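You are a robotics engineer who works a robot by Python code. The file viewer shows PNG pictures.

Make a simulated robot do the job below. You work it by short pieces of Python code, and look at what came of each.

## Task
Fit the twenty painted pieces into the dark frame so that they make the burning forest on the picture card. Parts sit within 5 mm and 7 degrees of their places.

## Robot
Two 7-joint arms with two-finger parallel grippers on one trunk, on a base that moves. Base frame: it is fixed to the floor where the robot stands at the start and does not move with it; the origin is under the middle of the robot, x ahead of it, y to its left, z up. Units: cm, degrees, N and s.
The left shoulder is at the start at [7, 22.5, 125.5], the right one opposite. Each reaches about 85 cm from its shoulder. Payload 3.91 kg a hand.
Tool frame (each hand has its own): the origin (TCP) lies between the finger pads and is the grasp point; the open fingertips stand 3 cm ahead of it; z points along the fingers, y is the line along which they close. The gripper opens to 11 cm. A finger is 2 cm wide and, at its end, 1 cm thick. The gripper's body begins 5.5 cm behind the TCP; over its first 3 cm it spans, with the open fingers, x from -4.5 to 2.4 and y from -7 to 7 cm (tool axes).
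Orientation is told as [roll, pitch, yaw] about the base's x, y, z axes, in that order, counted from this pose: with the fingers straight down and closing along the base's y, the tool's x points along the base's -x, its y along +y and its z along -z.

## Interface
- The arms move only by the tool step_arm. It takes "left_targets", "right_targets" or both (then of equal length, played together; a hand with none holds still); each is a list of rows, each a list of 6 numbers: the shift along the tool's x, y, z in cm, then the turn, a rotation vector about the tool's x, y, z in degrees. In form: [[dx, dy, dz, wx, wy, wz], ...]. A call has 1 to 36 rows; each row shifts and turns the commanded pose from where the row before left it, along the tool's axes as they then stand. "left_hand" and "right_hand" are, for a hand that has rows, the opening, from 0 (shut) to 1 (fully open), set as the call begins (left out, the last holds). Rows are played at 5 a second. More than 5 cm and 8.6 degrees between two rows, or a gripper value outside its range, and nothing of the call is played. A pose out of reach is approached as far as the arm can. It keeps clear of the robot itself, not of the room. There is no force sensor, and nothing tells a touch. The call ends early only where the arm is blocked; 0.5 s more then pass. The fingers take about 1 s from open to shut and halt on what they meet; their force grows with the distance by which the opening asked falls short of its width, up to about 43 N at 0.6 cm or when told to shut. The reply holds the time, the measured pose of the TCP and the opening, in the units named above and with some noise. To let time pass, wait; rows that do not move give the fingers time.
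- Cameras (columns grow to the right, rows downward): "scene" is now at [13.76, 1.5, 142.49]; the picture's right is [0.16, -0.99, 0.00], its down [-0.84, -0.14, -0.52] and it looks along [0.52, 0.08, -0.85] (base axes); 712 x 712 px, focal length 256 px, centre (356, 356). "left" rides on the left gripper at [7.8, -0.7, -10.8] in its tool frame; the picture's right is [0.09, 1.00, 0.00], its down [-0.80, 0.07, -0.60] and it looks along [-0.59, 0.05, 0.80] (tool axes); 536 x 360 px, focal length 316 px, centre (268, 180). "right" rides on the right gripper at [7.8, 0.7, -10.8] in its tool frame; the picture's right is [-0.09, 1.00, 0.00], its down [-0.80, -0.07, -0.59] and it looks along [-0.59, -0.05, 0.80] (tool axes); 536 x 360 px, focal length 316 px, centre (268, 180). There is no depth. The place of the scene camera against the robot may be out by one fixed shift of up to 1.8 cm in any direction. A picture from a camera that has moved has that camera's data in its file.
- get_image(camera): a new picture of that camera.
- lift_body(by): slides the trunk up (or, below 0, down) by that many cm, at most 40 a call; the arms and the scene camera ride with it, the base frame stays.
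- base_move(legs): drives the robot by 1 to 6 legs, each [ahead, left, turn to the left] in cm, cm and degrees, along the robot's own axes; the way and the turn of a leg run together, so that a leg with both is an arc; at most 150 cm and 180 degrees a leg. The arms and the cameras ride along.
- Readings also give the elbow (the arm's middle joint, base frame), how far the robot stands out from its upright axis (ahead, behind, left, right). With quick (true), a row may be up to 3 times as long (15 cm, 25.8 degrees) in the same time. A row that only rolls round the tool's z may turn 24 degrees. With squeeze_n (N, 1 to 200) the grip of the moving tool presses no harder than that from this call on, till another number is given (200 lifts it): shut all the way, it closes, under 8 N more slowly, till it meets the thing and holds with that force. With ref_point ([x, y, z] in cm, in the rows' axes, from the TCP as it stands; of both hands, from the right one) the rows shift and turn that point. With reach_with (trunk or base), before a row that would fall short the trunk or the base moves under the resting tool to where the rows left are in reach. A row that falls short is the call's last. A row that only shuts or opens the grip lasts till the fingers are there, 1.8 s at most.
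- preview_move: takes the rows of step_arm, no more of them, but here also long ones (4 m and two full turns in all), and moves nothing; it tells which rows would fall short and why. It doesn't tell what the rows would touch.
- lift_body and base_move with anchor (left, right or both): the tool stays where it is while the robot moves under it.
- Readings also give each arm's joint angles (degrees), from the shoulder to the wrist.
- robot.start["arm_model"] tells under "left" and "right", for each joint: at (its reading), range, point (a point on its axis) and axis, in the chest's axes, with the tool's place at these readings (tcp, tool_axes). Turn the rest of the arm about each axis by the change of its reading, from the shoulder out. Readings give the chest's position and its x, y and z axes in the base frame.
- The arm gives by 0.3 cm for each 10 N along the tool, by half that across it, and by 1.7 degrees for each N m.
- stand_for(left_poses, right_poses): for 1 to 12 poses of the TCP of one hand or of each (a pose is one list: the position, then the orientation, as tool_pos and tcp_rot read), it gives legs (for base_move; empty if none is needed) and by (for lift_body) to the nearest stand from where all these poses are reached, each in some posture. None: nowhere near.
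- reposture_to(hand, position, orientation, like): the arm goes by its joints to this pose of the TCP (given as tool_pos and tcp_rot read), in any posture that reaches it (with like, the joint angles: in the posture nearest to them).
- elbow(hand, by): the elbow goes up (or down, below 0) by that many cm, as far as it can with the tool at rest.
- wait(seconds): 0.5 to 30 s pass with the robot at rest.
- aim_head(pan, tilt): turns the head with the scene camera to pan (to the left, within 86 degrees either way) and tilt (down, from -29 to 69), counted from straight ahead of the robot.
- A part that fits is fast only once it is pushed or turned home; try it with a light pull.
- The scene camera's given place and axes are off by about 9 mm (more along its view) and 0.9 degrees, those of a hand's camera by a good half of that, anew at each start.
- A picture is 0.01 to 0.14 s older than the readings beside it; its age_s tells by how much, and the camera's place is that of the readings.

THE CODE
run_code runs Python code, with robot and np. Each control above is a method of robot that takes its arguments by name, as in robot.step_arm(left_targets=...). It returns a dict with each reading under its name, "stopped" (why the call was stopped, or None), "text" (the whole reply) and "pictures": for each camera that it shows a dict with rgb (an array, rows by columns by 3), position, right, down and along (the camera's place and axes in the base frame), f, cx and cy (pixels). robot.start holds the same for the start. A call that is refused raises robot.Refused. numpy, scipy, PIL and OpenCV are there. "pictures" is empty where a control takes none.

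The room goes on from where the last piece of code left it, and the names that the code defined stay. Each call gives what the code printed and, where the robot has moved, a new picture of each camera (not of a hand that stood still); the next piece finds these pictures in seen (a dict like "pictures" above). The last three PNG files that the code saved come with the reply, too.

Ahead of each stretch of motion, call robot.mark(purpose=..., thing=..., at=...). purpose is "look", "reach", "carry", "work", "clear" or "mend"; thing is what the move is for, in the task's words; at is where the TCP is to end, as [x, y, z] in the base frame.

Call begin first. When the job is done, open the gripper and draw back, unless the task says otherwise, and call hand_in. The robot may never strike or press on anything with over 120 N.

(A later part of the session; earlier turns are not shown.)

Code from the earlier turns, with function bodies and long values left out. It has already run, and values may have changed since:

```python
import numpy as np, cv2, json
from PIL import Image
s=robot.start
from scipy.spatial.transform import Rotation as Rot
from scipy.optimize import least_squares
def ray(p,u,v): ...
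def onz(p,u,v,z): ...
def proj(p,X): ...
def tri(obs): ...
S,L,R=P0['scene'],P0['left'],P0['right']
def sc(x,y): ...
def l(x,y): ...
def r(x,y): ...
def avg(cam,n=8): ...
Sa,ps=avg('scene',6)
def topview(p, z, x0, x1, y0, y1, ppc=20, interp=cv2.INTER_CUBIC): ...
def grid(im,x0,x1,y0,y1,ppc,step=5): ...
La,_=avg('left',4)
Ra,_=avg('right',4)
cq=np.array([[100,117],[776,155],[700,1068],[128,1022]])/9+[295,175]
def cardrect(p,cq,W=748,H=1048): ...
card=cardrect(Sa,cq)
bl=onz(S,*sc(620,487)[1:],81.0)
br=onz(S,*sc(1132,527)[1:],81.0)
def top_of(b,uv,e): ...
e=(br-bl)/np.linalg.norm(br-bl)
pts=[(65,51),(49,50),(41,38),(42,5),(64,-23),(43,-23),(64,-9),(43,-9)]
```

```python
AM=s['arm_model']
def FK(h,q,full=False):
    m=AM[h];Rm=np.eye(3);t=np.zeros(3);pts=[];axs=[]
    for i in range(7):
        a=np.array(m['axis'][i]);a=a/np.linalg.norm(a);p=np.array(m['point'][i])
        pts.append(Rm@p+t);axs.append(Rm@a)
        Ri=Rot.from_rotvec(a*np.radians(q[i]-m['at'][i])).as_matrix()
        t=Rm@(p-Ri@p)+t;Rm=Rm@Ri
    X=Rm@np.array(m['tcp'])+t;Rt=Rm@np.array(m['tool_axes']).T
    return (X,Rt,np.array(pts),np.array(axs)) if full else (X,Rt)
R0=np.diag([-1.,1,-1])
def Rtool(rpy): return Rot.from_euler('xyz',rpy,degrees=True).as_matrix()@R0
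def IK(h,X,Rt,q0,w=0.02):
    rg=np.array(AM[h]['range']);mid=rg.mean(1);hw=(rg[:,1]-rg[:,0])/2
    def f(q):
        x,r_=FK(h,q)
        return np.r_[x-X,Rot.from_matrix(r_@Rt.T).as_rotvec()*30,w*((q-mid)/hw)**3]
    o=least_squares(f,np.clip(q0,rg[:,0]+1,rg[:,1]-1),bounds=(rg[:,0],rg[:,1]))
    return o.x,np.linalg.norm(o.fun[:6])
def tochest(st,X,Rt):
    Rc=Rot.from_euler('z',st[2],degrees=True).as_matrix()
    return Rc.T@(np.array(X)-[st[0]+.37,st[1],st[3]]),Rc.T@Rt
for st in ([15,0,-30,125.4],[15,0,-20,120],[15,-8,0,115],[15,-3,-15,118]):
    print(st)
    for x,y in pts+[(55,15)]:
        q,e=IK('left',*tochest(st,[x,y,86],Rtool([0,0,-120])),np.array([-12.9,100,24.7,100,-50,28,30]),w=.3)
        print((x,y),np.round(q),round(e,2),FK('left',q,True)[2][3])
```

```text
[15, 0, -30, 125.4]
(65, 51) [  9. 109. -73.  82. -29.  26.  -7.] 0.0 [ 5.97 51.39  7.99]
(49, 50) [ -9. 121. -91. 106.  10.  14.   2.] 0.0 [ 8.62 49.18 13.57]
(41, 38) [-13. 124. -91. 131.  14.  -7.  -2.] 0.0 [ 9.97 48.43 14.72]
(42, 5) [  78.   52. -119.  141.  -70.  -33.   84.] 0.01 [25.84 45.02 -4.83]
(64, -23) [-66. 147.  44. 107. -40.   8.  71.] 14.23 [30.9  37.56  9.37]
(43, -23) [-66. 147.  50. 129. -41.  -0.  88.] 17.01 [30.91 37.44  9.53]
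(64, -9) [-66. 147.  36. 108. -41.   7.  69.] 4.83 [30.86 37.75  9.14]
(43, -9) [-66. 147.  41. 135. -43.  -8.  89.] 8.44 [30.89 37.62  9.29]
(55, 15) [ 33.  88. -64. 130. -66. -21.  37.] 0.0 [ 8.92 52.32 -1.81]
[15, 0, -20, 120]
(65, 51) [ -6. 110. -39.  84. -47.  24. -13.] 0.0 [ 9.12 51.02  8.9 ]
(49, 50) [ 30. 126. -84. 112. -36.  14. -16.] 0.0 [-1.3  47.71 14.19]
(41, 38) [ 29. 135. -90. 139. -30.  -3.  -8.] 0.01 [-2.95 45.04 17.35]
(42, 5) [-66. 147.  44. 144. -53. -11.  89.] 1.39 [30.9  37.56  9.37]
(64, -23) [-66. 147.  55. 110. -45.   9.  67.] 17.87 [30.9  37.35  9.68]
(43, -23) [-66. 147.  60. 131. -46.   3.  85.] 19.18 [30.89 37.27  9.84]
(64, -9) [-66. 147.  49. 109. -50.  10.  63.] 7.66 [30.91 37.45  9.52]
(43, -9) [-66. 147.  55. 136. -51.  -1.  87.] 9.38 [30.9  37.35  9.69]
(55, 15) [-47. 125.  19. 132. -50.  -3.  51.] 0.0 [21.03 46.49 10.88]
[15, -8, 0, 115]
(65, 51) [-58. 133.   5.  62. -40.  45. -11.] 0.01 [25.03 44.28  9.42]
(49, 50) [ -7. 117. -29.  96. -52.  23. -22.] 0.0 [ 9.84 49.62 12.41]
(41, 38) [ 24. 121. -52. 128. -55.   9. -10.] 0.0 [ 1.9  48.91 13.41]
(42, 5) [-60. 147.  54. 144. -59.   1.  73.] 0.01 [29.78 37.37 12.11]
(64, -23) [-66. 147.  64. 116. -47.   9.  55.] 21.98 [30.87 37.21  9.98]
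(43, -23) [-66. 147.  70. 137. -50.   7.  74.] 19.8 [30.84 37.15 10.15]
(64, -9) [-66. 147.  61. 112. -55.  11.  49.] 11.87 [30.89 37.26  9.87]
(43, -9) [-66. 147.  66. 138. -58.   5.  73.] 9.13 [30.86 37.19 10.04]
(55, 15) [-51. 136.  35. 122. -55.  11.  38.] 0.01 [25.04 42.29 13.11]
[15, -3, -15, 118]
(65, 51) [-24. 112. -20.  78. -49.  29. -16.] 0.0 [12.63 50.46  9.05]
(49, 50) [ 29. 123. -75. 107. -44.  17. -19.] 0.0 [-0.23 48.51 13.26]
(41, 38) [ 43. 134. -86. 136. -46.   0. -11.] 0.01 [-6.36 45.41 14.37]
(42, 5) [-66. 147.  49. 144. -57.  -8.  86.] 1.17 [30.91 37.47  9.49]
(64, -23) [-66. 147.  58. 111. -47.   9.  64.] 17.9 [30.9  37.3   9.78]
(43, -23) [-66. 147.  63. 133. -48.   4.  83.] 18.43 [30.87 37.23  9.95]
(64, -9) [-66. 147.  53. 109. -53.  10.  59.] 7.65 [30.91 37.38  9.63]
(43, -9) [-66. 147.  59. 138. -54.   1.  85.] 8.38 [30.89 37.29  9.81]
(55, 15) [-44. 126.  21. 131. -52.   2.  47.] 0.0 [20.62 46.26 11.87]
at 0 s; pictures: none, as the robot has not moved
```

```python
print('leg foot',onz(S,272,440,0),onz(L,348,8,0),'right leg',onz(S,562,482,0),onz(R,48,42,0))
def IKm(h,X,Rt,q0):
    # max margin on joints 1..6, joint 7 free
    rg=np.array(AM[h]['range']).copy();rg[6]=[-720,720];mid=rg.mean(1);hw=(rg[:,1]-rg[:,0])/2
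    def f(q):
        x,r_=FK(h,q)
        return np.r_[x-X,Rot.from_matrix(r_@Rt.T).as_rotvec()*30,.3*((q-mid)/hw)[:6]**4]
    o=least_squares(f,np.clip(q0,rg[:,0]+1,rg[:,1]-1),bounds=(rg[:,0],rg[:,1]),max_nfev=60)
    return o.x,np.linalg.norm(o.fun[:6])
for h,st,q0 in (('left',[15,0,-30,125.4],[90,30,-100,90,-30,20,0]),('left',[15,-3,-20,120],[90,30,-100,90,-30,20,0]),('left',[12,0,-30,118],[90,30,-100,90,-30,20,0]),('right',[10,28,30,120],[90,30,-100,90,-30,20,0]),('right',[15,30,30,125.4],[90,30,-100,90,-30,20,0])):
    print(h,st)
    for x,y in pts+[(55,15)]:
        q,e=IKm(h,*tochest(st,[x,y,86],Rtool([0,0,-90 if h=='left' else 90])),np.array(q0,float))
        print((x,y),np.round(q),round(e,2),FK(h,q,True)[2][3])
```

```text
leg foot [40.08 51.94  0.  ] [40.93 55.45  0.  ] right leg [ 43.77 -98.27   0.  ] [ 43.21 -90.23  -0.  ]
left [15, 0, -30, 125.4]
(65, 51) [ 22. 108. -80.  81. -36.  24.  18.] 0.0 [ 4.25 51.59  6.83]
(49, 50) [-11. 121. -90. 106.  11.  14.  33.] 0.0 [ 9.19 49.19 13.46]
(41, 38) [-14. 124. -91. 131.  15.  -7.  28.] 0.0 [10.29 48.44 14.64]
(42, 5) [  78.   52. -119.  141.  -70.  -33.  115.] 0.01 [25.85 45.02 -4.82]
(64, -23) [  89.    8. -116.   66.  -65.    9.   91.] 0.0 [36.61 24.53 -1.49]
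(43, -23) [  90.   -2. -116.   95.  -64.   -1.  126.] 0.0 [36.59 19.59 -0.47]
(64, -9) [  90.   35. -115.   95.  -65.   -2.   89.] 0.0 [32.32 38.03 -0.72]
(43, -9) [  91.   20. -120.  122.  -64.  -15.  129.] 0.0 [35.53 30.78 -0.45]
(55, 15) [ 42.  88. -74. 130. -66. -21.  67.] 0.0 [ 9.01 52.32 -1.66]
left [15, -3, -20, 120]
(65, 51) [ -3. 106. -40.  77. -51.  25.  10.] 0.0 [ 8.56 51.52  7.28]
(49, 50) [ 33. 125. -87. 106. -37.  17.  10.] 0.0 [-1.77 48.02 13.34]
(41, 38) [ 27. 136. -91. 135. -27.   1.  19.] 0.01 [-2.71 44.69 17.92]
(42, 5) [  77.   51. -101.  144.  -84.  -22.  112.] 0.82 [26.36 44.55 -4.94]
(64, -23) [  97.   -2. -119.   66.  -66.   18.   90.] 0.0 [36.49 19.69  2.68]
(43, -23) [ 100.   -8. -113.   99.  -64.    7.  126.] 0.0 [35.78 16.47  4.62]
(64, -9) [ 100.   25. -119.   95.  -65.    8.   89.] 0.0 [34.3  33.46  4.21]
(43, -9) [ 103.   14. -118.  127.  -62.   -4.  129.] 0.0 [35.64 27.84  5.9 ]
(55, 15) [  91.   81. -110.  130.  -76.  -11.   68.] 0.01 [13.37 51.7  -0.41]
left [12, 0, -30, 118]
(65, 51) [ 14. 114. -66.  81. -43.  30.  17.] 0.0 [ 4.81 50.51 10.53]
(49, 50) [  6. 133. -91. 110.  -6.  23.  27.] 0.01 [ 4.41 45.52 19.14]
(41, 38) [-11. 142. -90. 138.  10.   5.  31.] 0.01 [10.84 42.26 22.24]
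(42, 5) [ 80.  59. -99. 144. -84. -16. 115.] 1.84 [23.57 47.04 -3.17]
(64, -23) [ 100.    8. -121.   68.  -66.   20.   91.] 0.0 [36.34 24.72  4.25]
(43, -23) [ 105.    1. -116.  100.  -62.   11.  128.] 0.0 [35.87 21.17  7.08]
(64, -9) [ 104.   35. -120.   96.  -67.    9.   90.] 0.0 [31.75 38.12  5.25]
(43, -9) [ 107.   24. -119.  128.  -63.   -1.  130.] 0.0 [33.88 32.9   7.29]
(55, 15) [-17. 113.  -9. 134. -56.  -1.  75.] 0.0 [11.74 50.19 10.33]
right [10, 28, 30, 120]
(65, 51) [  95.    5. -121.   57.  -67.   21.   84.] 0.0 [ 36.66 -23.76   1.81]
(49, 50) [ 101.    8. -118.   92.  -63.   10.  114.] 0.0 [ 36.27 -24.98   4.68]
(41, 38) [ 103.   21. -119.  124.  -63.   -3.  129.] 0.0 [ 34.74 -31.9    5.45]
(42, 5) [ 104.  128. -123.  144.  -84.  -22.   47.] 1.25 [ -9.78 -47.24  -5.18]
(64, -23) [ 13. 110. -64.  78. -43.  29.  16.] 0.0 [  5.58 -51.37   8.73]
(43, -23) [ -1. 131. -97. 111.   7.  20.  27.] 0.01 [  6.62 -46.67  18.04]
(64, -9) [ 14. 111. -52.  99. -51.  15.  32.] 0.0 [  5.63 -51.21   9.23]
(43, -9) [ 25. 136. -91. 134. -25.   2.  28.] 0.01 [ -2.06 -44.83  18.3 ]
(55, 15) [  87.   84. -104.  126.  -77.  -10.   71.] 0.01 [ 11.65 -52.25  -0.74]
right [15, 30, 30, 125.4]
(65, 51) [  89.   11. -116.   69.  -65.    8.   90.] 0.0 [ 36.43 -26.62  -1.32]
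(49, 50) [  91.    8. -117.   96.  -63.   -1.  118.] 0.0 [ 36.65 -24.89  -0.04]
(41, 38) [  91.   17. -121.  125.  -64.  -16.  134.] 0.0 [ 35.83 -29.88  -0.59]
(42, 5) [  79.  131. -130.  144.  -51.  -32.   29.] 0.07 [-11.86 -46.19   2.18]
(64, -23) [ 15. 109. -79.  80. -29.  27.  20.] 0.0 [  4.94 -51.63   7.67]
(43, -23) [-19. 117. -99. 105.  27.  12.  32.] 0.0 [ 10.24 -50.28  11.2 ]
(64, -9) [ 22. 110. -71. 102. -41.   9.  30.] 0.0 [  4.02 -51.47   8.02]
(43, -9) [-12. 125. -89. 129.  11.  -4.  30.] 0.0 [  9.88 -48.4   15.12]
(55, 15) [ 44.  88. -76. 130. -66. -21.  67.] 0.0 [  9.12 -52.52  -1.82]
at 0 s; pictures: none, as the robot has not moved
```

```python
def rows_between(Xa,Ra_,Xb,Rb,n):
    rv=Rot.from_matrix(Ra_.T@Rb).as_rotvec();out=[];Rc=Ra_
    for i in range(n):
        d=Rc.T@(np.array(Xb)-Xa)/n
        out.append([*d,*np.degrees(rv/n)]);Rc=Rc@Rot.from_rotvec(rv/n).as_matrix()
    return out
def emu(st,X,yaw):
    x,r_=tochest(st,X,Rtool([0,0,yaw]));return x+[.37,0,125.43],r_
def prev(st,seq):
    X=np.array(s['right_tool_pos']);Rc=Rtool(s['right_tcp_rot']);rows=[]
    for *p,yaw in seq:
        Xb,Rb=emu(st,p,yaw);rows+=rows_between(X,Rc,Xb,Rb,1);X,Rc=Xb,Rb
    return robot.preview_move(right_targets=[[float(v) for v in r_] for r_ in rows])
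seq=[(55,30,100,120),(65,51,94,170),(65,51,86,170),(64,-23,94,170),(64,-23,86,170),(42,5,96,170),(42,5,86,170),(43,-23,94,170),(43,-9,94,170),(41,16,96,170),(41,38,94,170),(49,50,86,170)]
for st in ([7,30,30,125.4],[10,30,30,125.4],[11,33,20,125.4],[9,30,30,129]):
    r_=prev(st,seq);print(st,r_['text'],[k for k in r_])
    for x,y,z in [(65,51,86),(64,-23,86),(42,5,96),(41,16,96),(43,-9,96),(41,38,86)]:
        q,e=IKm('right',*tochest(st,[x,y,z],Rtool([0,0,170])),np.array([100,30,-110,90,-60,20,0],float))
        print('   ',(x,y),np.round(q),round(e,2))
```

```text
[7, 30, 30, 125.4] right hand would fall short: row 1, 2, 3, 4, 5, 6, 7, 8, 9, 10, 11, 12 (row 1: joint 1, 7 at its end (1 is at the shoulder); short by 21.3 cm and 78.0 degrees; another posture of the arm reaches the last pose; with reach_with the robot looks for a place from which the rows are in reach) ['stopped', 'text', 'right hand would fall short', 'pictures']
    (65, 51) [  86.    5. -117.   45.  -67.   16.   -6.] 0.0
    (64, -23) [ -8.  96. -41.  58. -48.  29. -73.] 0.0
    (42, 5) [ 89. 125. -99. 144. -84.  -7. -31.] 1.0
    (41, 16) [ 118.   91. -130.  144.  -84.   -7.    3.] 3.22
    (43, -9) [ 51. 141. -88. 130. -53.   8. -58.] 0.01
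    (41, 38) [  90.   29. -119.  118.  -64.  -12.   36.] 0.0
[10, 30, 30, 125.4] right hand would fall short: row 1, 2, 3, 4, 5, 6, 7, 8, 9, 10, 11, 12 (row 1: joint 1, 7 at its end (1 is at the shoulder); short by 19.2 cm and 77.0 degrees; another posture of the arm reaches the last pose; with reach_with the robot looks for a place from which the rows are in reach) ['stopped', 'text', 'right hand would fall short', 'pictures']
    (65, 51) [  87.    9. -116.   56.  -66.   13.    0.] 0.0
    (64, -23) [ 12. 101. -66.  68. -41.  28. -67.] 0.0
    (42, 5) [  91.  130. -103.  144.  -84.   -7.  -36.] 3.01
    (41, 16) [ 10.  88. -26. 144. -84.  -9.   4.] 5.41
    (43, -9) [ 46. 146. -91. 134. -46.   8. -59.] 0.01
    (41, 38) [  91.   25. -119.  121.  -64.  -14.   42.] 0.0
[11, 33, 20, 125.4] right hand would fall short: row 1, 2, 3, 4, 5, 6, 7, 8, 9, 10, 11, 12 (row 1: joint 1, 7 at its end (1 is at the shoulder); short by 17.5 cm and 85.0 degrees; another posture of the arm reaches the last pose; with reach_with the robot looks for a place from which the rows are in reach) ['stopped', 'text', 'right hand would fall short', 'pictures']
    (65, 51) [  86.   -3. -117.   49.  -67.   14.   -4.] 0.0
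    (64, -23) [ 62.  85. -90.  53. -66.  14. -89.] 0.0
    (42, 5) [  89.  117. -100.  144.  -84.   -7.  -33.] 1.53
    (41, 16) [ 82.  81. -96. 144. -84.  -8.   2.] 3.93
    (43, -9) [ 50. 134. -83. 130. -56.   7. -60.] 0.01
    (41, 38) [  91.   18. -120.  120.  -64.  -13.   38.] 0.0
[9, 30, 30, 129] right hand would fall short: row 1, 2, 3, 4, 5, 6, 7, 8, 9, 10, 11, 12 (row 1: joint 1, 7 at its end (1 is at the shoulder); short by 21.8 cm and 77.0 degrees; another posture of the arm reaches the last pose; with reach_with the robot looks for a place from which the rows are in reach) ['stopped', 'text', 'right hand would fall short', 'pictures']
    (65, 51) [  81.    6. -113.   45.  -66.   10.   -6.] 0.0
    (64, -23) [  1.  94. -54.  60. -42.  27. -70.] 0.0
    (42, 5) [  99.  131. -115.  144.  -84.  -18.  -36.] 0.6
    (41, 16) [-22.  82.  -0. 144. -84. -20.   1.] 2.74
    (43, -9) [ 28. 138. -91. 131. -28.   6. -54.] 0.01
    (41, 38) [  82.   27. -117.  115.  -64.  -19.   35.] 0.0
at 0 s; pictures: scene
```

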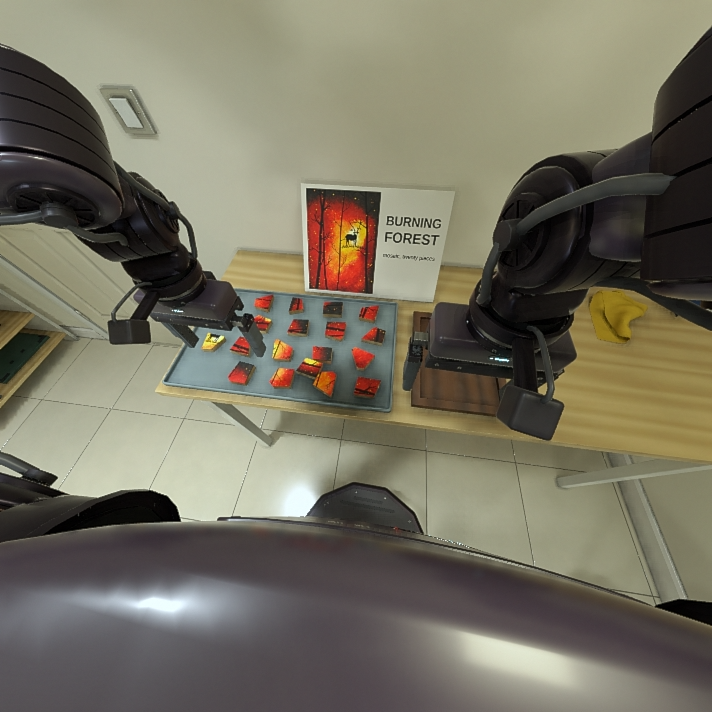

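```python
def prev(st,seq):
    X=np.array(s['right_tool_pos']);Rc=Rtool(s['right_tcp_rot']);rows=[]
    for *p,yaw in seq:
        Xb,Rb=emu(st,p,yaw);rows+=rows_between(X,Rc,Xb,Rb,1);X,Rc=Xb,Rb
    return robot.preview_move(right_targets=[[float(v) for v in r_] for r_ in rows])
seq=[(55,30,100,-100),(65,51,92,-180),(65,51,86,-180),(64,-23,92,-180),(64,-23,86,-180),(42,5,92,-180),(42,5,86,-180),(43,-23,92,-180),(43,-9,92,-180),(41,16,92,-180),(41,38,92,-180),(49,50,86,-180)]
for st in ([5,30,30,125.4],[7,30,30,125.4],[10,30,30,125.4],[11,33,20,125.4],[9,30,30,129],[5,28,30,120]):
    r_=prev(st,seq);print(st,r_['text'])
for st in ([7,30,30,125.4],[11,33,20,125.4]):
  for q0 in ([20,15,0,80,0,80,0],[20,15,0,80,0,-80,0]):
    print(st,q0)
    for x,y,z in [(65,51,86),(64,-23,86),(42,5,96),(41,16,96),(43,-9,96),(41,38,86)]:
        q,e=IKm('right',*tochest(st,[x,y,z],Rtool([0,0,170])),np.array(q0,float))
        print('   ',(x,y),np.round(q),round(e,2),FK('right',q,True)[2][3])
```

```text
[5, 30, 30, 125.4] every row is in reach
[7, 30, 30, 125.4] right hand would fall short: row 10, 11 (row 10: joint 4, 5 at its end (1 is at the shoulder); short by 7.4 cm and 0.0 degrees; another posture of the arm reaches the last pose; with reach_with the robot looks for a place from which the rows are in reach)
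[10, 30, 30, 125.4] right hand would fall short: row 6, 10, 11, 12 (row 6: joint 4, 5 at its end (1 is at the shoulder); short by 0.8 cm and 0.0 degrees; another posture of the arm reaches the last pose; with reach_with the robot looks for a place from which the rows are in reach)
[11, 33, 20, 125.4] right hand would fall short: row 10, 11, 12 (row 10: joint 4, 5 at its end (1 is at the shoulder); short by 9.5 cm and 0.0 degrees; another posture of the arm reaches the last pose; with reach_with the robot looks for a place from which the rows are in reach)
[9, 30, 30, 129] right hand would fall short: row 10, 11 (row 10: joint 3, 4 at its end (1 is at the shoulder); short by 3.0 cm and 0.0 degrees; another posture of the arm reaches the last pose; with reach_with the robot looks for a place from which the rows are in reach)
[5, 28, 30, 120] right hand would fall short: row 6, 10, 11, 12 (row 6: joint 4 at its end (1 is at the shoulder); short by 0.9 cm and 0.0 degrees; another posture of the arm reaches the last pose; with reach_with the robot looks for a place from which the rows are in reach)
[7, 30, 30, 125.4] [20, 15, 0, 80, 0, 80, 0]
    (65, 51) [  86.    5. -117.   45.  -67.   16.   -6.] 0.0 [ 36.56 -23.66  -3.04]
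    (64, -23) [-11.  97. -39.  59. -47.  30. -71.] 0.0 [  8.65 -52.54   2.03]
    (42, 5) [ 89. 125. -99. 144. -84.  -7. -31.] 1.0 [ -8.92 -48.32  -0.03]
    (41, 16) [-41.  89.  29. 144. -84.  -8.   3.] 3.22 [  8.32 -52.62  -0.79]
    (43, -9) [ 51. 141. -88. 130. -53.   8. -58.] 0.01 [-10.37 -43.17  13.84]
    (41, 38) [  90.   29. -119.  118.  -64.  -12.   36.] 0.0 [ 33.72 -35.71  -0.65]
[7, 30, 30, 125.4] [20, 15, 0, 80, 0, -80, 0]
    (65, 51) [  35.   -7.  -10.   62.   -1.  -98. -127.] 0.0 [ 25.32 -18.46 -23.2 ]
    (64, -23) [  11.   34.   61.   62.   34.  -99. -240.] 0.0 [ 12.38 -40.82 -23.23]
    (42, 5) [ -18.  -22.   51.  144.    3. -115. -197.] 3.49 [ -1.06 -12.92 -27.39]
    (41, 16) [ -24.  -23.   28.  144.  -19. -115. -157.] 5.05 [ -2.81 -11.72 -26.37]
    (43, -9) [  -2.  -13.   81.  134.    0. -115. -221.] 3.91 [  5.87 -17.75 -29.65]
    (41, 38) [ -11.   10.  -29.  122.   11. -108. -119.] 0.01 [  2.77 -26.88 -29.5 ]
[11, 33, 20, 125.4] [20, 15, 0, 80, 0, 80, 0]
    (65, 51) [  86.   -3. -117.   49.  -67.   14.   -4.] 0.0 [ 36.44 -19.47  -2.8 ]
    (64, -23) [-49. 108. -11.  64. -35.  34. -61.] 0.01 [ 14.56 -51.32   4.2 ]
    (42, 5) [  89.  117. -100.  144.  -84.   -7.  -33.] 1.53 [ -5.21 -50.23  -0.19]
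    (41, 16) [-66. 100.  51. 144. -79.  -6.   2.] 4.07 [ 13.49 -51.84   1.66]
    (43, -9) [ 50. 134. -83. 130. -56.   7. -60.] 0.01 [ -8.25 -45.46  12.63]
    (41, 38) [  91.   18. -120.  120.  -64.  -13.   38.] 0.0 [ 35.72 -30.32  -0.25]
[11, 33, 20, 125.4] [20, 15, 0, 80, 0, -80, 0]
    (65, 51) [  32.  -12.  -22.   65.   10.  -99. -135.] 0.0 [ 23.59 -15.42 -23.78]
    (64, -23) [  15.   29.   59.   67.    3.  -99. -216.] 0.0 [ 14.46 -38.48 -24.31]
    (42, 5) [ -23.  -18.   42.  144.    6. -115. -200.] 3.82 [ -3.16 -14.51 -27.23]
    (41, 16) [ -26.  -23.   21.  144.  -26. -115. -156.] 5.6 [ -3.96 -11.53 -25.85]
    (43, -9) [  -4.  -13.   72.  135.    0. -115. -223.] 3.87 [  5.06 -17.56 -29.59]
    (41, 38) [ -11.   12.  -39.  123.    8. -108. -117.] 0.01 [  2.76 -27.74 -29.36]
at 0 s; pictures: scene
```

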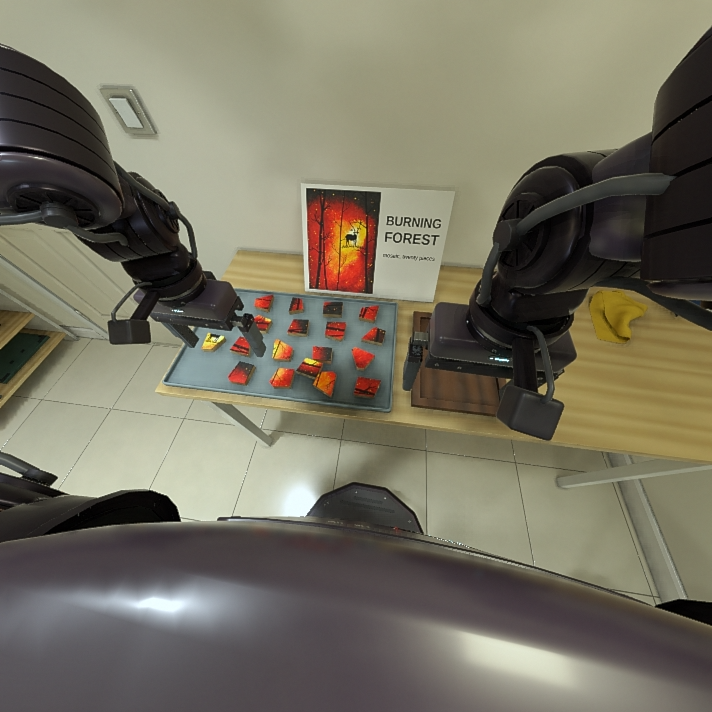

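```python
def stance(sh,hd,z=125.4):
    Rz=Rot.from_euler('z',hd,degrees=True).as_matrix()[:2,:2]
    b=np.array(sh)-Rz@[7,-22.5];return [b[0],b[1],hd,z]
st0=[(52,25,98,-90)]
seqs=[st0+[(65,51,91,-180),(65,51,86,-180),(64,-23,91,-180),(64,-23,86,-180),(49,50,91,-180),(43,-23,91,-180)],
 st0+[(41,16,92,-180),(41,16,86,-180),(48,-14,91,-180),(42,5,92,-180),(59,-9,91,-180),(41,27,92,-180),(59,-14,91,-180),(41,38,92,-180),(64,-19,91,-180)],
 st0+[(57,5,91,-180),(43,-23,91,-180),(58,16,91,-180),(43,-9,91,-180),(65,40,91,-180),(43,-14,91,-180),(45,21,92,-180)]]
for sh in ((17,13),(19,14),(21,14)):
  for hd in (10,20,30):
    for z in (125.4,):
        st=stance(sh,hd,z)
        print(sh,hd,np.round(st,1))
        for q in seqs: print('     ',prev(st,q)['text'][:150])
```

```text
(17, 13) 10 [  6.2  33.9  10.  125.4]
      right hand would fall short: row 2, 3 (row 2: the arm would meet the robot's body; short by 2.3 cm and 7.0 degrees; another posture of the arm reaches
      every row is in reach
      every row is in reach
(17, 13) 20 [  2.7  31.7  20.  125.4]
      right hand would fall short: row 2, 3 (row 2: joint 3 at its end (1 is at the shoulder); short by 0.6 cm and 2.0 degrees; another posture of the arm r
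      every row is in reach
      every row is in reach
(17, 13) 30 [ -0.3  29.   30.  125.4]
      right hand would fall short: row 2, 3 (row 2: joint 3 at its end (1 is at the shoulder); short by 0.7 cm and 2.0 degrees; another posture of the arm r
      every row is in reach
      every row is in reach
(19, 14) 10 [  8.2  34.9  10.  125.4]
      right hand would fall short: row 3 (row 3: the arm would meet the robot's body; short by 4.0 cm and 0.0 degrees; another posture of the arm reaches th
      every row is in reach
      every row is in reach
(19, 14) 20 [  4.7  32.7  20.  125.4]
      every row is in reach
      every row is in reach
      every row is in reach
(19, 14) 30 [  1.7  30.   30.  125.4]
      every row is in reach
      every row is in reach
      every row is in reach
(21, 14) 10 [ 10.2  34.9  10.  125.4]
      every row is in reach
      every row is in reach
      every row is in reach
(21, 14) 20 [  6.7  32.7  20.  125.4]
      every row is in reach
      every row is in reach
      every row is in reach
(21, 14) 30 [  3.7  30.   30.  125.4]
      every row is in reach
      every row is in reach
      every row is in reach
at 0 s; pictures: scene
```

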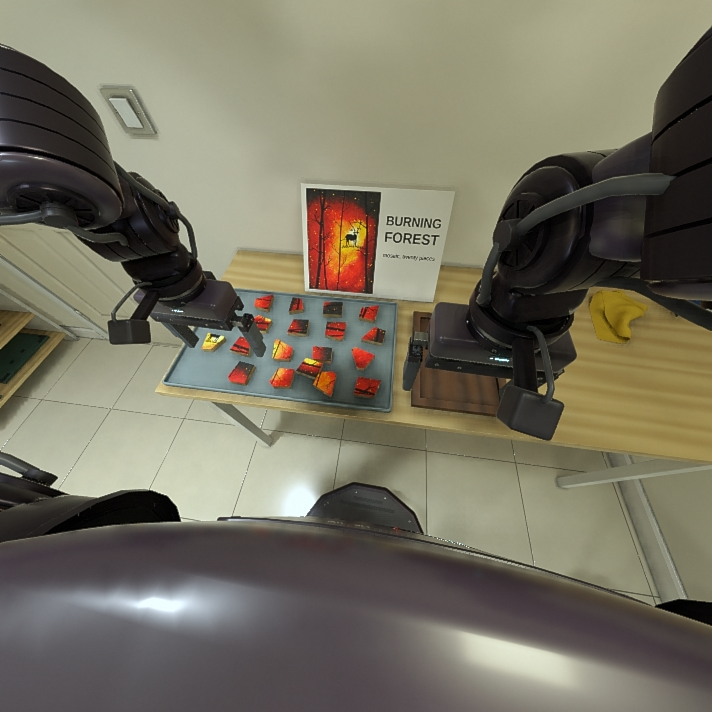

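```python
r_=robot.get_image(camera='right');print(r_.keys(),r_['text'])
VIEWS=[]
def snap(tag,n=3):
    rs=[robot.get_image(camera='right') for _ in range(n)]
    ps=[x['pictures']['right'] for x in rs]
    p=dict(ps[-1]);p['rgb']=np.mean([q['rgb'].astype(np.float32) for q in ps],0)
    for k in('position','right','down','along'): p[k]=np.mean([q[k] for q in ps],0)
    p['tag']=tag;p['spread']=np.std([q['position'] for q in ps],0)
    VIEWS.append(p);return p
v=snap('start',4);print(v['spread'],v['position'])
robot.mark(purpose='reach',thing='painted pieces',at=[35.5,36.6,114])
r_=robot.base_move(legs=[[11.2,30.8,22]]);print(r_['text'])
r_=robot.aim_head(pan=-50,tilt=58);print(r_['text'])
```

```text
dict_keys(['stopped', 'text', 'taken', 'pictures']) taken
[0. 0. 0.] [ 22.1   -6.65 124.92]
time_s: 2.9
left_tool_pos: [26.82, 70.99, 108.98]
left_tcp_rot: [-0.1, 0.2, 21.8]
left_gripper_width: 10.99
left_joint angles: [-13.0, 123.9, 24.7, 135.4, -70.4, 28.5, 151.7]
left_elbow: [-0.24, 80.41, 141.96]
right_tool_pos: [35.72, 36.52, 114.12]
right_tcp_rot: [-0.1, 0.1, 21.7]
right_gripper_width: 11.01
right_joint angles: [151.8, 29.1, -113.6, 135.8, -55.8, 43.1, -161.0]
right_elbow: [37.42, 6.87, 149.23]
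trunk travel left (down, up): [-75.0, 19.0]
robot x, y, heading: [5.66, 32.29, 21.6]
stands out: [39.5, 26.5, 55.0, 42.5]
chest position: [5.47, 32.45, 125.44]
chest axes: [[0.9285, 0.3712, -0.0028], [-0.3713, 0.9285, -0.0012], [0.0021, 0.0022, 1.0]]
head pan, tilt: [9.3, 58.2]
time_s: 4.6
left_tool_pos: [26.84, 70.96, 108.99]
left_tcp_rot: [-0.1, 0.2, 21.8]
left_gripper_width: 10.99
left_joint angles: [-13.0, 123.9, 24.7, 135.3, -70.4, 28.5, 151.7]
left_elbow: [-0.24, 80.41, 141.96]
right_tool_pos: [35.75, 36.48, 114.12]
right_tcp_rot: [0.0, 0.1, 21.7]
right_gripper_width: 11.01
right_joint angles: [151.8, 29.0, -113.6, 135.8, -55.8, 43.0, -161.1]
right_elbow: [37.42, 6.87, 149.23]
trunk travel left (down, up): [-75.0, 19.0]
robot x, y, heading: [5.66, 32.29, 21.6]
stands out: [39.5, 26.5, 54.9, 42.5]
chest position: [5.49, 32.4, 125.44]
chest axes: [[0.9286, 0.3711, -0.0027], [-0.3711, 0.9286, -0.0009], [0.0022, 0.0018, 1.0]]
head pan, tilt: [-50.0, 58.0]
at 5 s; pictures: scene, right, left
```

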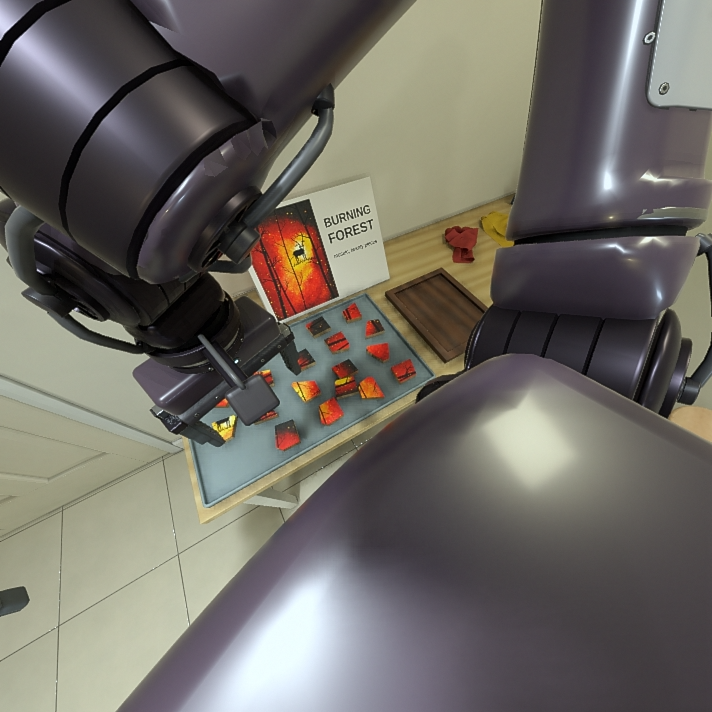

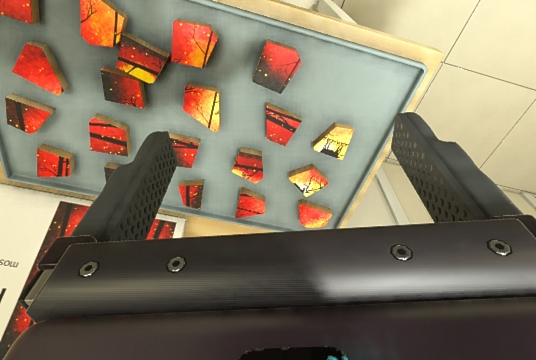

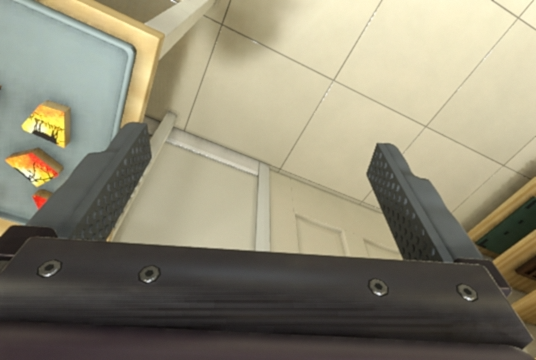

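```python
v=snap('stand',4)
def camR(p): 
    M=np.stack([p['right'],p['down'],p['along']],1);u,_,vt=np.linalg.svd(M);return u@vt
LOG=[]
LOG.append((np.array(s['right_tool_pos']),Rtool(s['right_tcp_rot']),VIEWS[0]))
LOG.append((np.array(r_['right_tool_pos']),Rtool(r_['right_tcp_rot']),v))
for X,Rt,p in LOG: print(Rt.T@(p['position']-X),np.round(Rt.T@camR(p),4).T.tolist())
CMD={'X':np.array([35.74,36.5,114.1]),'yaw':21.7}
def Rz_(yaw): return Rtool([0,0,yaw])
def mkrows(poses):
    X,yaw=CMD['X'].copy(),CMD['yaw'];rows=[]
    for p in poses:
        d=Rz_(yaw).T@(np.array(p[:3])-X)
        rows.append([float(d[0]),float(d[1]),float(d[2]),0.,0.,float(-(p[3]-yaw))]);X,yaw=np.array(p[:3],float),p[3]
    return rows
def line(to,vmax=4.0,wmax=8.2,frm=None,ease=True):
    a=np.r_[CMD['X'],CMD['yaw']] if frm is None else np.array(frm,float);b=np.array(to,float)
    return resample(np.linspace(a,b,200),vmax,wmax,ease)
def resample(P,vmax=4.0,wmax=8.2,ease=True):
    # P dense (n,4); returns poses at 5 Hz with soft start and end
    d=np.diff(P,axis=0);c=np.maximum(np.linalg.norm(d[:,:3],axis=1)/vmax,np.abs(d[:,3])/wmax)
    sN=np.r_[0,np.cumsum(c)];T=sN[-1]
    for n in range(1,80):
        w=np.ones(n)
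        if ease and n>=3: w[0]=.55;w[-1]=.4
        if ease and n>=6: w[-2]=.8
        if w.sum()>=T: break
    t=np.cumsum(w)/w.sum()*T
    return np.stack([np.interp(t,sN,P[:,k]) for k in range(4)],1)
LAST={}
def go(poses,hand=None,check=True,**kw):
    global LAST
    poses=list(poses)
    if check:
        pv=robot.preview_move(right_targets=mkrows(poses)[:36])
        if 'every row' not in pv['text']: raise RuntimeError(pv['text'])
    while poses:
        ch,poses=poses[:36],poses[36:]
        a=dict(right_targets=mkrows(ch),**kw)
        if hand is not None: a['right_hand']=float(hand)
        r=robot.step_arm(**a);LAST=r
        CMD['X']=np.array(ch[-1][:3],float);CMD['yaw']=float(ch[-1][3])
        if r['stopped']: print('STOPPED',r['text']);raise RuntimeError('stopped')
    print('t',r['time_s'],'pos',r['right_tool_pos'],'rot',r['right_tcp_rot'],'err',np.array(r['right_tool_pos'])-CMD['X'],'w',r['right_gripper_width'],'q',r['right_joint angles'],'chest z',r['chest position'][2])
    return r
robot.mark(purpose='reach',thing='first painted piece',at=[52,40,99])
r_=go(line([52,40,99,-20]));v=snap('w1');LOG.append((np.array(r_['right_tool_pos']),Rtool(r_['right_tcp_rot']),v))
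print(r_['pictures'].keys(),r_['pictures'].get('right',{}).get('position'),v['position'])
X,Rt,p=LOG[-1];print(Rt.T@(p['position']-X),np.round(Rt.T@camR(p),4).T.tolist())
```

```text
[  7.75   0.65 -10.81] [[-0.0887, 0.9961, -0.0022], [-0.7988, -0.0725, -0.5972], [-0.595, -0.0512, 0.8021]]
[  7.68   0.52 -10.79] [[-0.0884, 0.9961, 0.0009], [-0.8019, -0.0706, -0.5933], [-0.5909, -0.0532, 0.805]]
t 6.9 pos [51.92, 39.82, 98.95] rot [0.1, 0.2, -20.0] err [-0.08 -0.18 -0.05] w 11.01 q [124.1, 19.9, -133.3, 107.1, -52.1, 22.0, -145.9] chest z 125.46
dict_keys([]) None [ 44.9   42.98 109.73]
[  7.72   0.59 -10.75] [[-0.0877, 0.9961, -0.001], [-0.8006, -0.0711, -0.5949], [-0.5927, -0.0514, 0.8038]]
at 7 s; pictures: scene, right
```

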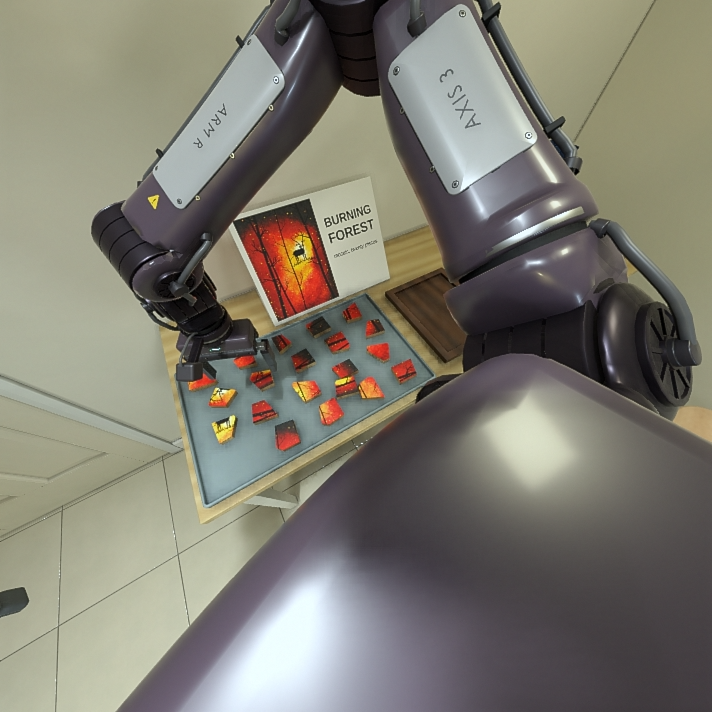

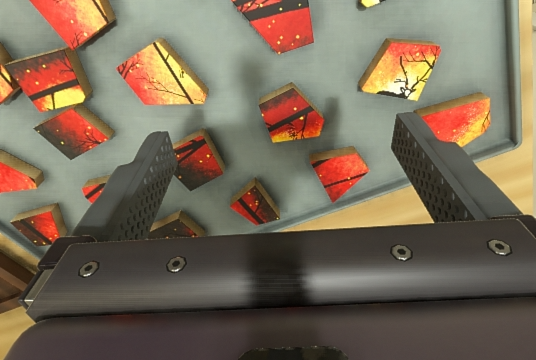

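```python
def snapl(tag,n=3):
    v=snap(tag,n);LOG.append((np.array(LAST['right_tool_pos']),Rtool(LAST['right_tcp_rot']),v));v['cmd']=np.r_[CMD['X'],CMD['yaw']];v['w']=LAST['right_gripper_width'];v['tool']=LOG[-1][:2];return v
robot.mark(purpose='reach',thing='first painted piece',at=[54,15,99])
go(line([53,33,99,-70]));v=snapl('w2');Image.fromarray(v['rgb'].astype(np.uint8)).resize((1072,720),Image.BICUBIC).save('a.png')
go(line([54,17,99,-105]));v=snapl('w3');Image.fromarray(v['rgb'].astype(np.uint8)).resize((1072,720),Image.BICUBIC).save('b.png')
for X,Rt,p in LOG: print(Rt.T@(p['position']-X),np.round(Rt.T@camR(p),4).T.tolist())
```

```text
t 9.0 pos [52.97, 32.69, 99.07] rot [-0.2, 0.3, -70.1] err [-0.03 -0.31  0.07] w 11.01 q [119.0, 38.0, -126.2, 112.8, -65.2, 14.2, -107.4] chest z 125.58
t 11.1 pos [54.08, 16.74, 99.15] rot [-0.4, -0.2, -105.0] err [ 0.08 -0.26  0.15] w 11.01 q [128.8, 68.4, -135.0, 119.4, -76.5, 7.8, -96.7] chest z 125.39
[  7.75   0.65 -10.81] [[-0.0887, 0.9961, -0.0022], [-0.7988, -0.0725, -0.5972], [-0.595, -0.0512, 0.8021]]
[  7.68   0.52 -10.79] [[-0.0884, 0.9961, 0.0009], [-0.8019, -0.0706, -0.5933], [-0.5909, -0.0532, 0.805]]
[  7.72   0.59 -10.75] [[-0.0877, 0.9961, -0.001], [-0.8006, -0.0711, -0.5949], [-0.5927, -0.0514, 0.8038]]
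[  7.73   0.63 -10.96] [[-0.0888, 0.996, -0.0011], [-0.7997, -0.072, -0.596], [-0.5938, -0.052, 0.803]]
[  7.78   0.84 -10.92] [[-0.0887, 0.9961, -0.0008], [-0.8004, -0.0717, -0.5952], [-0.5929, -0.0521, 0.8036]]
at 11 s; pictures: scene, right, a.png, b.png
```

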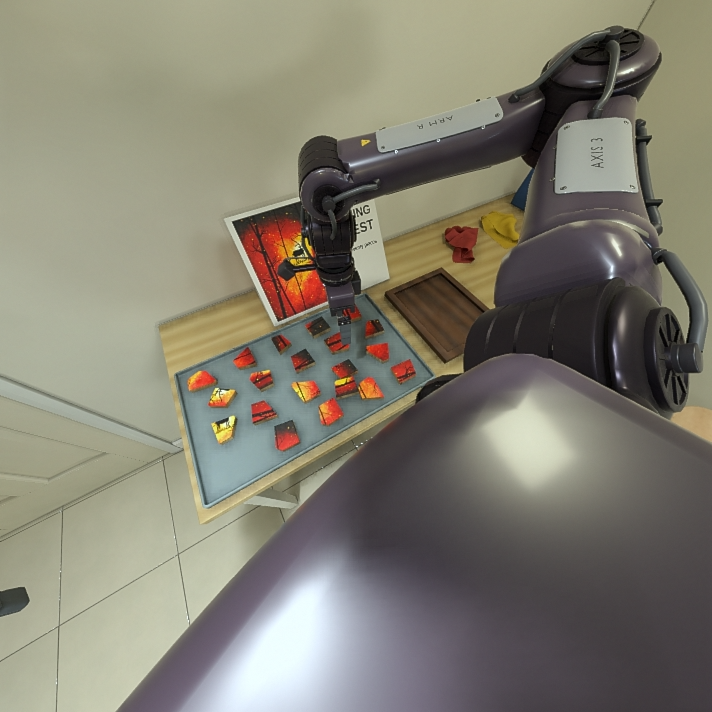

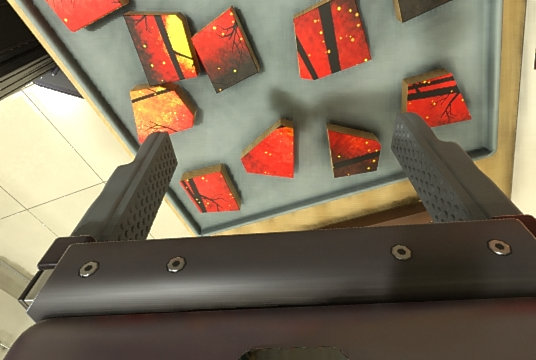

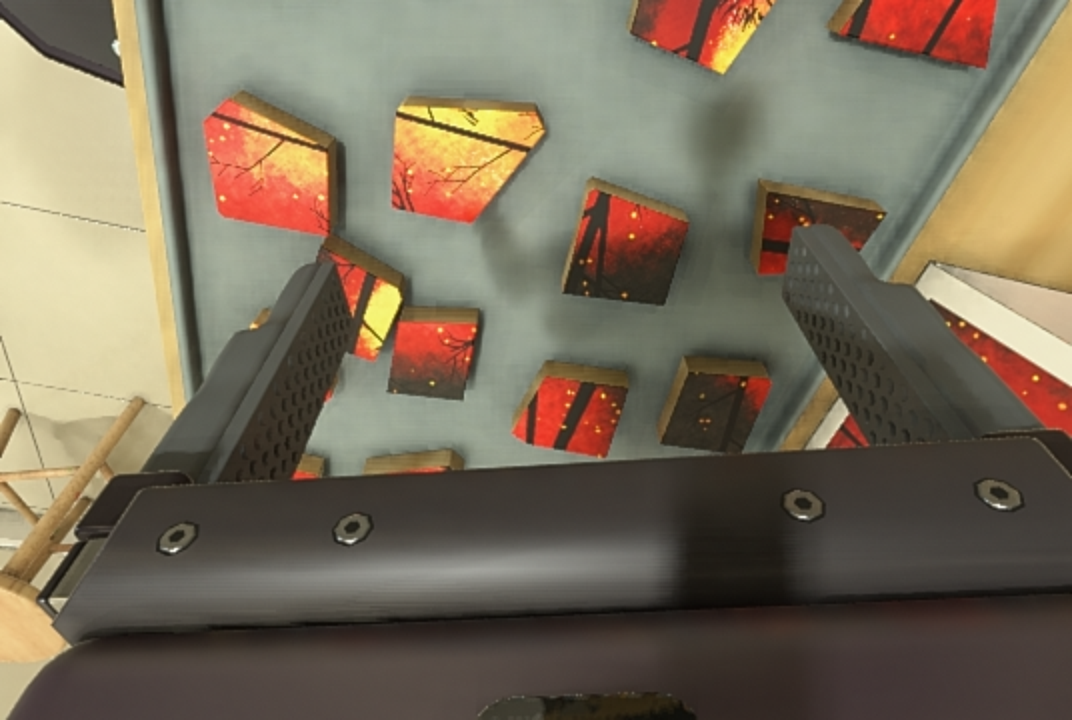

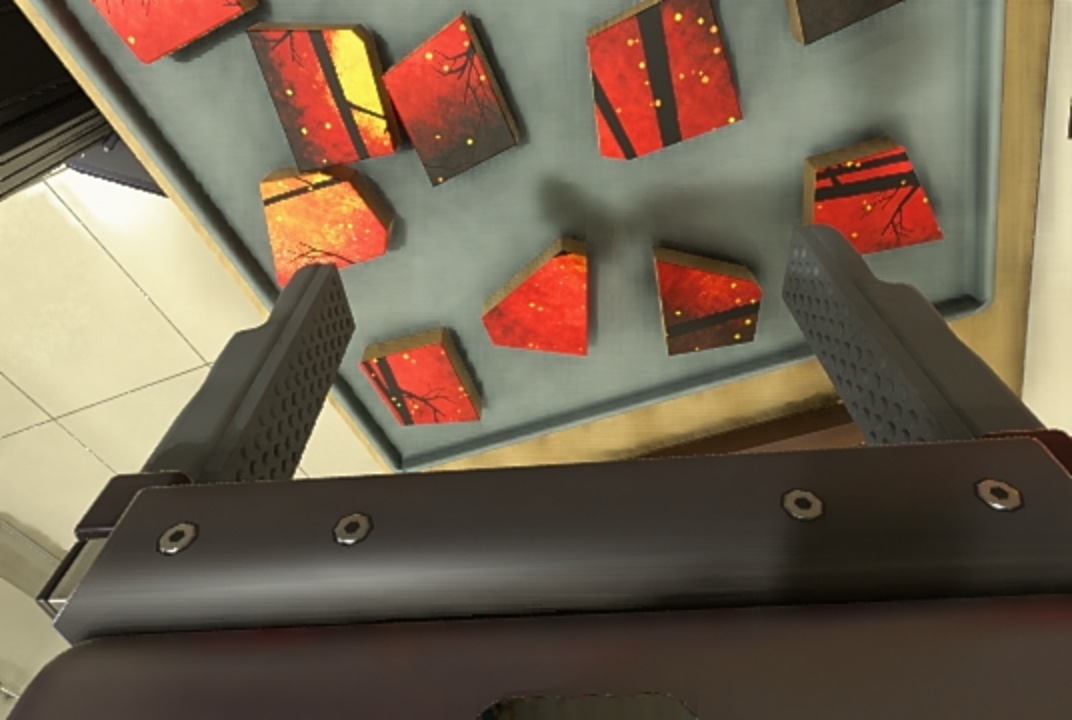

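```python
CEN=dict(A1=(65,51.5),A2=(65.5,40.3),A3=(66,30),A4=(66,19),A5=(66,8),B1=(57.5,48),B2=(57.3,38),B3=(58,27),B4=(58,16.3),B5=(57.5,5.3),C1=(49,49.5),C2=(49.3,41),C3=(49,29.3),C4=(49.7,18.3),C5=(49.5,7.5),D2=(41.3,38),D3=(41.3,26.7),D4=(41.3,15.7),D5=(42,5.3),E=(45.3,20.7))
# gripper mask (open), right camera
GM=np.zeros((360,536),np.uint8)
cv2.fillPoly(GM,[np.array([[0,360],[15,300],[50,235],[66,233],[112,164],[130,160],[148,129],[170,128],[180,164],[148,237],[428,219],[388,147],[393,109],[418,109],[439,138],[460,140],[520,211],[536,211],[536,360]])],1)
def visible(p,X,gm=None):
    gm=GM if gm is None else gm
    uv=proj(p,X);dep=(np.asarray(X)-p['position'])@p['along']
    ok=(uv[...,0]>2)&(uv[...,0]<534)&(uv[...,1]>2)&(uv[...,1]<358)&(dep>0)
    u=np.clip(uv[...,0].astype(int),0,535);v=np.clip(uv[...,1].astype(int),0,359)
    return ok&(gm[v,u]==0)
def tv(p,z,x0,x1,y0,y1,ppc,gm=None):
    im=topview(p,z,x0,x1,y0,y1,ppc)
    xs=x1-(np.arange(im.shape[0])+.5)/ppc; ys=y1-(np.arange(im.shape[1])+.5)/ppc
    X,Y=np.meshgrid(xs,ys,indexing='ij')
    return im,visible(p,np.stack([X,Y,np.full_like(X,z)],-1),gm)
ims=[]
for p in VIEWS[1:]:
    im,m=tv(p,83.5,35,71,-1,57,14);im[~m]=0;ims.append(grid(im,35,71,-1,57,14))
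Image.fromarray(np.vstack([np.hstack(ims[:2]),np.hstack(ims[2:4])])).save('a.png')
```

```text
at 11 s; pictures: a.png
```

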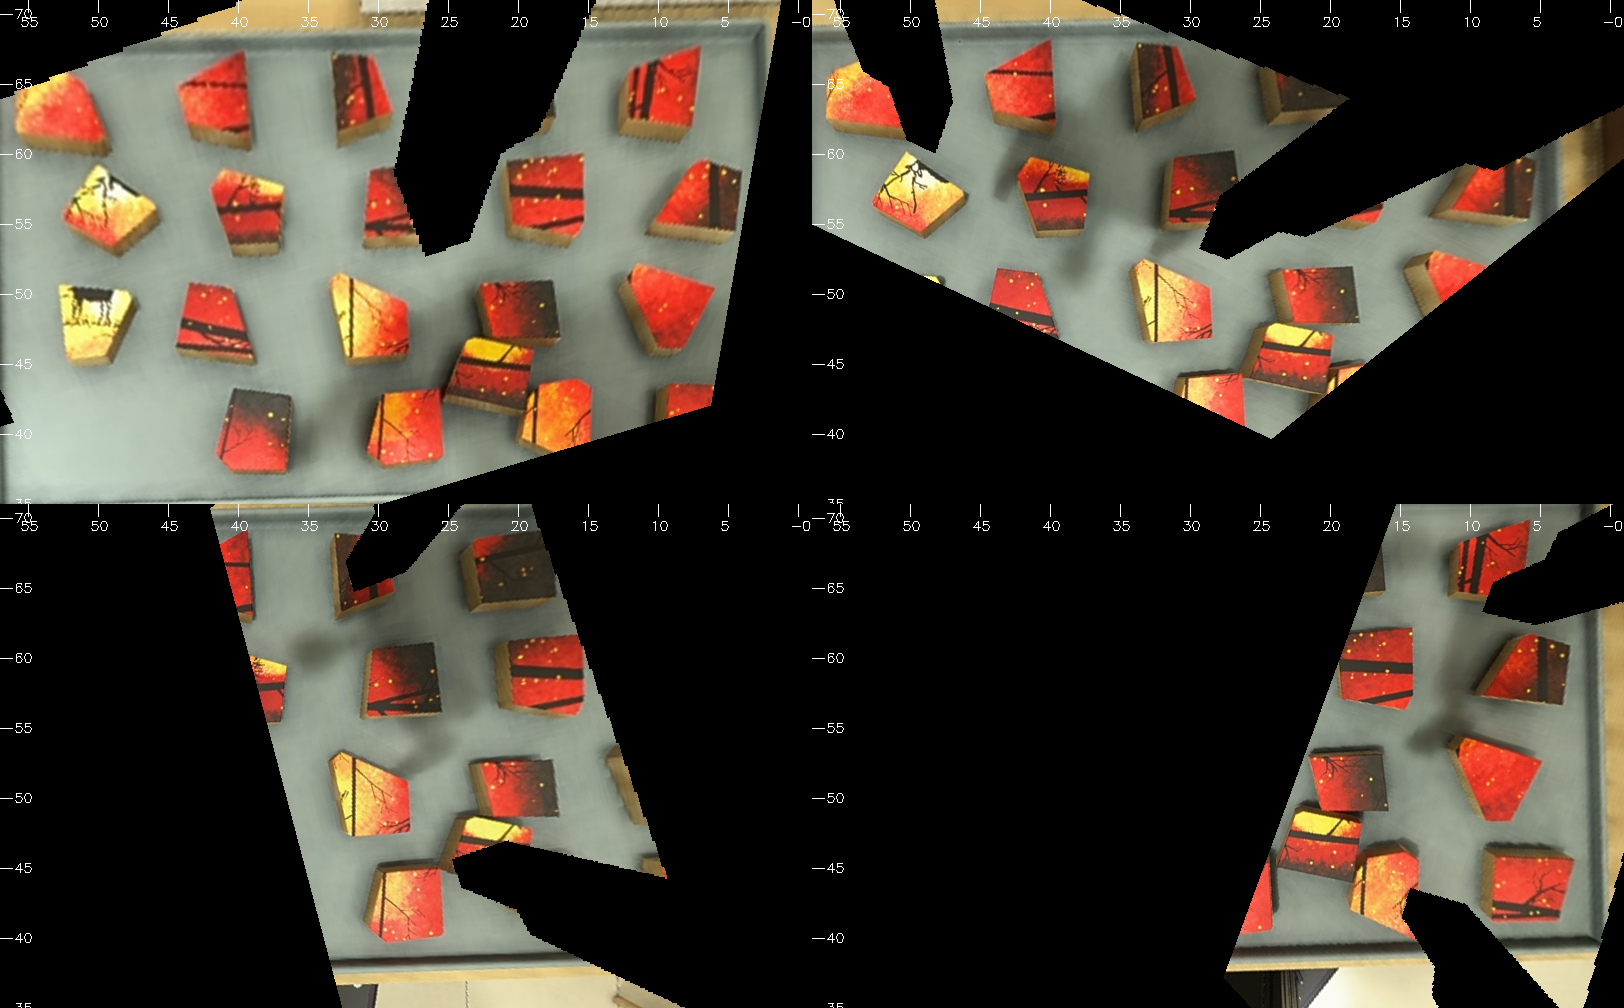

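```python
sift=cv2.SIFT_create(contrastThreshold=0.01,edgeThreshold=12)
def feats(p,z=82.5,box=(34,72,-2,60),ppc=25):
    im,m=tv(p,z,*box,ppc)
    f=im.astype(float);r,g,b=f[...,0],f[...,1],f[...,2]
    paint=((r>1.6*g+10)|((r>215)&(b<170)))&m
    paint=cv2.morphologyEx(paint.astype(np.uint8),cv2.MORPH_CLOSE,np.ones((17,17),np.uint8))
    paint=cv2.erode(paint&m.astype(np.uint8),np.ones((9,9),np.uint8))
    gr=np.clip(.5*r+.5*g,0,255).astype(np.uint8)
    k=[q for q in sift.detect(gr,paint) if q.size<14]
    for q in k: q.angle=0;q.size=7;q.octave=0
    seen_=set();k=[q for q in k if (round(q.pt[0]),round(q.pt[1])) not in seen_ and not seen_.add((round(q.pt[0]),round(q.pt[1])))]
    k,d=sift.compute(gr,k)
    XY=np.array([[box[1]-(q.pt[1]+.5-.25)/ppc,box[3]-(q.pt[0]+.5-.25)/ppc,z] for q in k])
    return XY,proj(p,XY),d
F=[feats(p) for p in VIEWS]
M=[]
for i in range(len(F)):
    for j in range(i):
        D=np.linalg.norm(F[i][2][:,None]-F[j][2][None],axis=2);G=np.linalg.norm(F[i][0][:,None]-F[j][0][None],axis=2)
        D[G>3.5]=1e4;n=0
        for a in range(len(D)):
            o=np.argsort(D[a]);b=o[0]
            if D[a,b]<230 and D[a,b]<.7*D[a,o[1]] and D[:,b].argmin()==a: M.append((i,j,F[i][1][a],F[j][1][b]));n+=1
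        print(i,j,n,end='; ')
def adj(p,m):
    # m: correction in camera frame, 3 shift, 3 rot(deg)
    Rc=camR(p);q=dict(p);q['position']=p['position']+Rc@m[:3];Rn=Rc@Rot.from_rotvec(np.radians(m[3:6])).as_matrix()
    q['right'],q['down'],q['along']=Rn.T;return q
def back(p,uv,z):
    uv=np.asarray(uv,float);d=p['along']+((uv[...,0]-p['cx'])/p['f'])[...,None]*p['right']+((uv[...,1]-p['cy'])/p['f'])[...,None]*p['down']
    return p['position']+d*((z-p['position'][2])/d[...,2])[...,None]
I_=np.array([m[0] for m in M]);J_=np.array([m[1] for m in M]);UI=np.array([m[2] for m in M]);UJ=np.array([m[3] for m in M])
def resid(x,cams,free=False):
    V=[adj(p,x[:6]) for p in cams]
    if free: V=[adj(p,x[7+6*k:13+6*k]) for k,p in enumerate(V)]
    A=np.zeros((len(M),3));B=A.copy()
    for k,p in enumerate(V):
        A[I_==k]=back(p,UI[I_==k],x[6]);B[J_==k]=back(p,UJ[J_==k],x[6])
    return np.r_[((A-B)[:,:2]/.04).ravel(),x[:3]/.5,x[3:6]/.6,x[7:]/.1]
def fromtool(X,Rt,p):
    q=dict(p);q['position']=X+Rt@[7.73,.63,-10.83];Rn=Rt@np.array([[-0.0885, 0.9961, -0.001], [-0.8004, -0.0717, -0.5952], [-0.5929, -0.0521, 0.8036]]).T
    q['right'],q['down'],q['along']=Rn.T;return q
for nm,cams in (('cam',VIEWS),('tool',[fromtool(*a) for a in LOG])):
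    x=np.r_[np.zeros(6),82.5]
    for fs in (10,3,1.5): x=least_squares(resid,x,args=(cams,),loss='cauchy',f_scale=fs).x
    e=resid(x,cams)[:2*len(M)].reshape(-1,2)*.04
    print('\n',nm,x,np.median(np.linalg.norm(e,axis=1)))
    for i in range(5):
        for j in range(i):
            k=(I_==i)&(J_==j)
            if k.sum()>3: print((i,j),np.median(e[k],0),end=' ')
    if nm=='cam': MNT=x[:6].copy();ZT=x[6]
```

```text
1 0 180; 2 0 87; 2 1 295; 3 0 57; 3 1 178; 3 2 273; 4 0 142; 4 1 211; 4 2 134; 4 3 75; 
 cam [-0.67  5.33 -7.17 -0.12 -0.2  -0.24 91.16] 0.0885560055833143
(1, 0) [ 0.05 -0.02] (2, 0) [-0.02  0.03] (2, 1) [-0.03  0.06] (3, 0) [-0.09 -0.08] (3, 1) [-0.09 -0.05] (3, 2) [-0.04 -0.08] (4, 0) [0.04 0.01] (4, 1) [0.   0.02] (4, 2) [ 0.07 -0.05] (4, 3) [0.12 0.1 ] 
 tool [-0.57 -0.51  0.47 -0.14 -0.27 -0.15 81.39] 0.05341584001462083
(1, 0) [0.01 0.02] (2, 0) [-0.02  0.  ] (2, 1) [-0.02 -0.02] (3, 0) [0.   0.02] (3, 1) [0.01 0.  ] (3, 2) [0.04 0.03] (4, 0) [-0.03 -0.  ] (4, 1) [-0.02 -0.03] (4, 2) [0.03 0.02] (4, 3) [-0.01 -0.03]
at 11 s; pictures: none, as the robot has not moved
```

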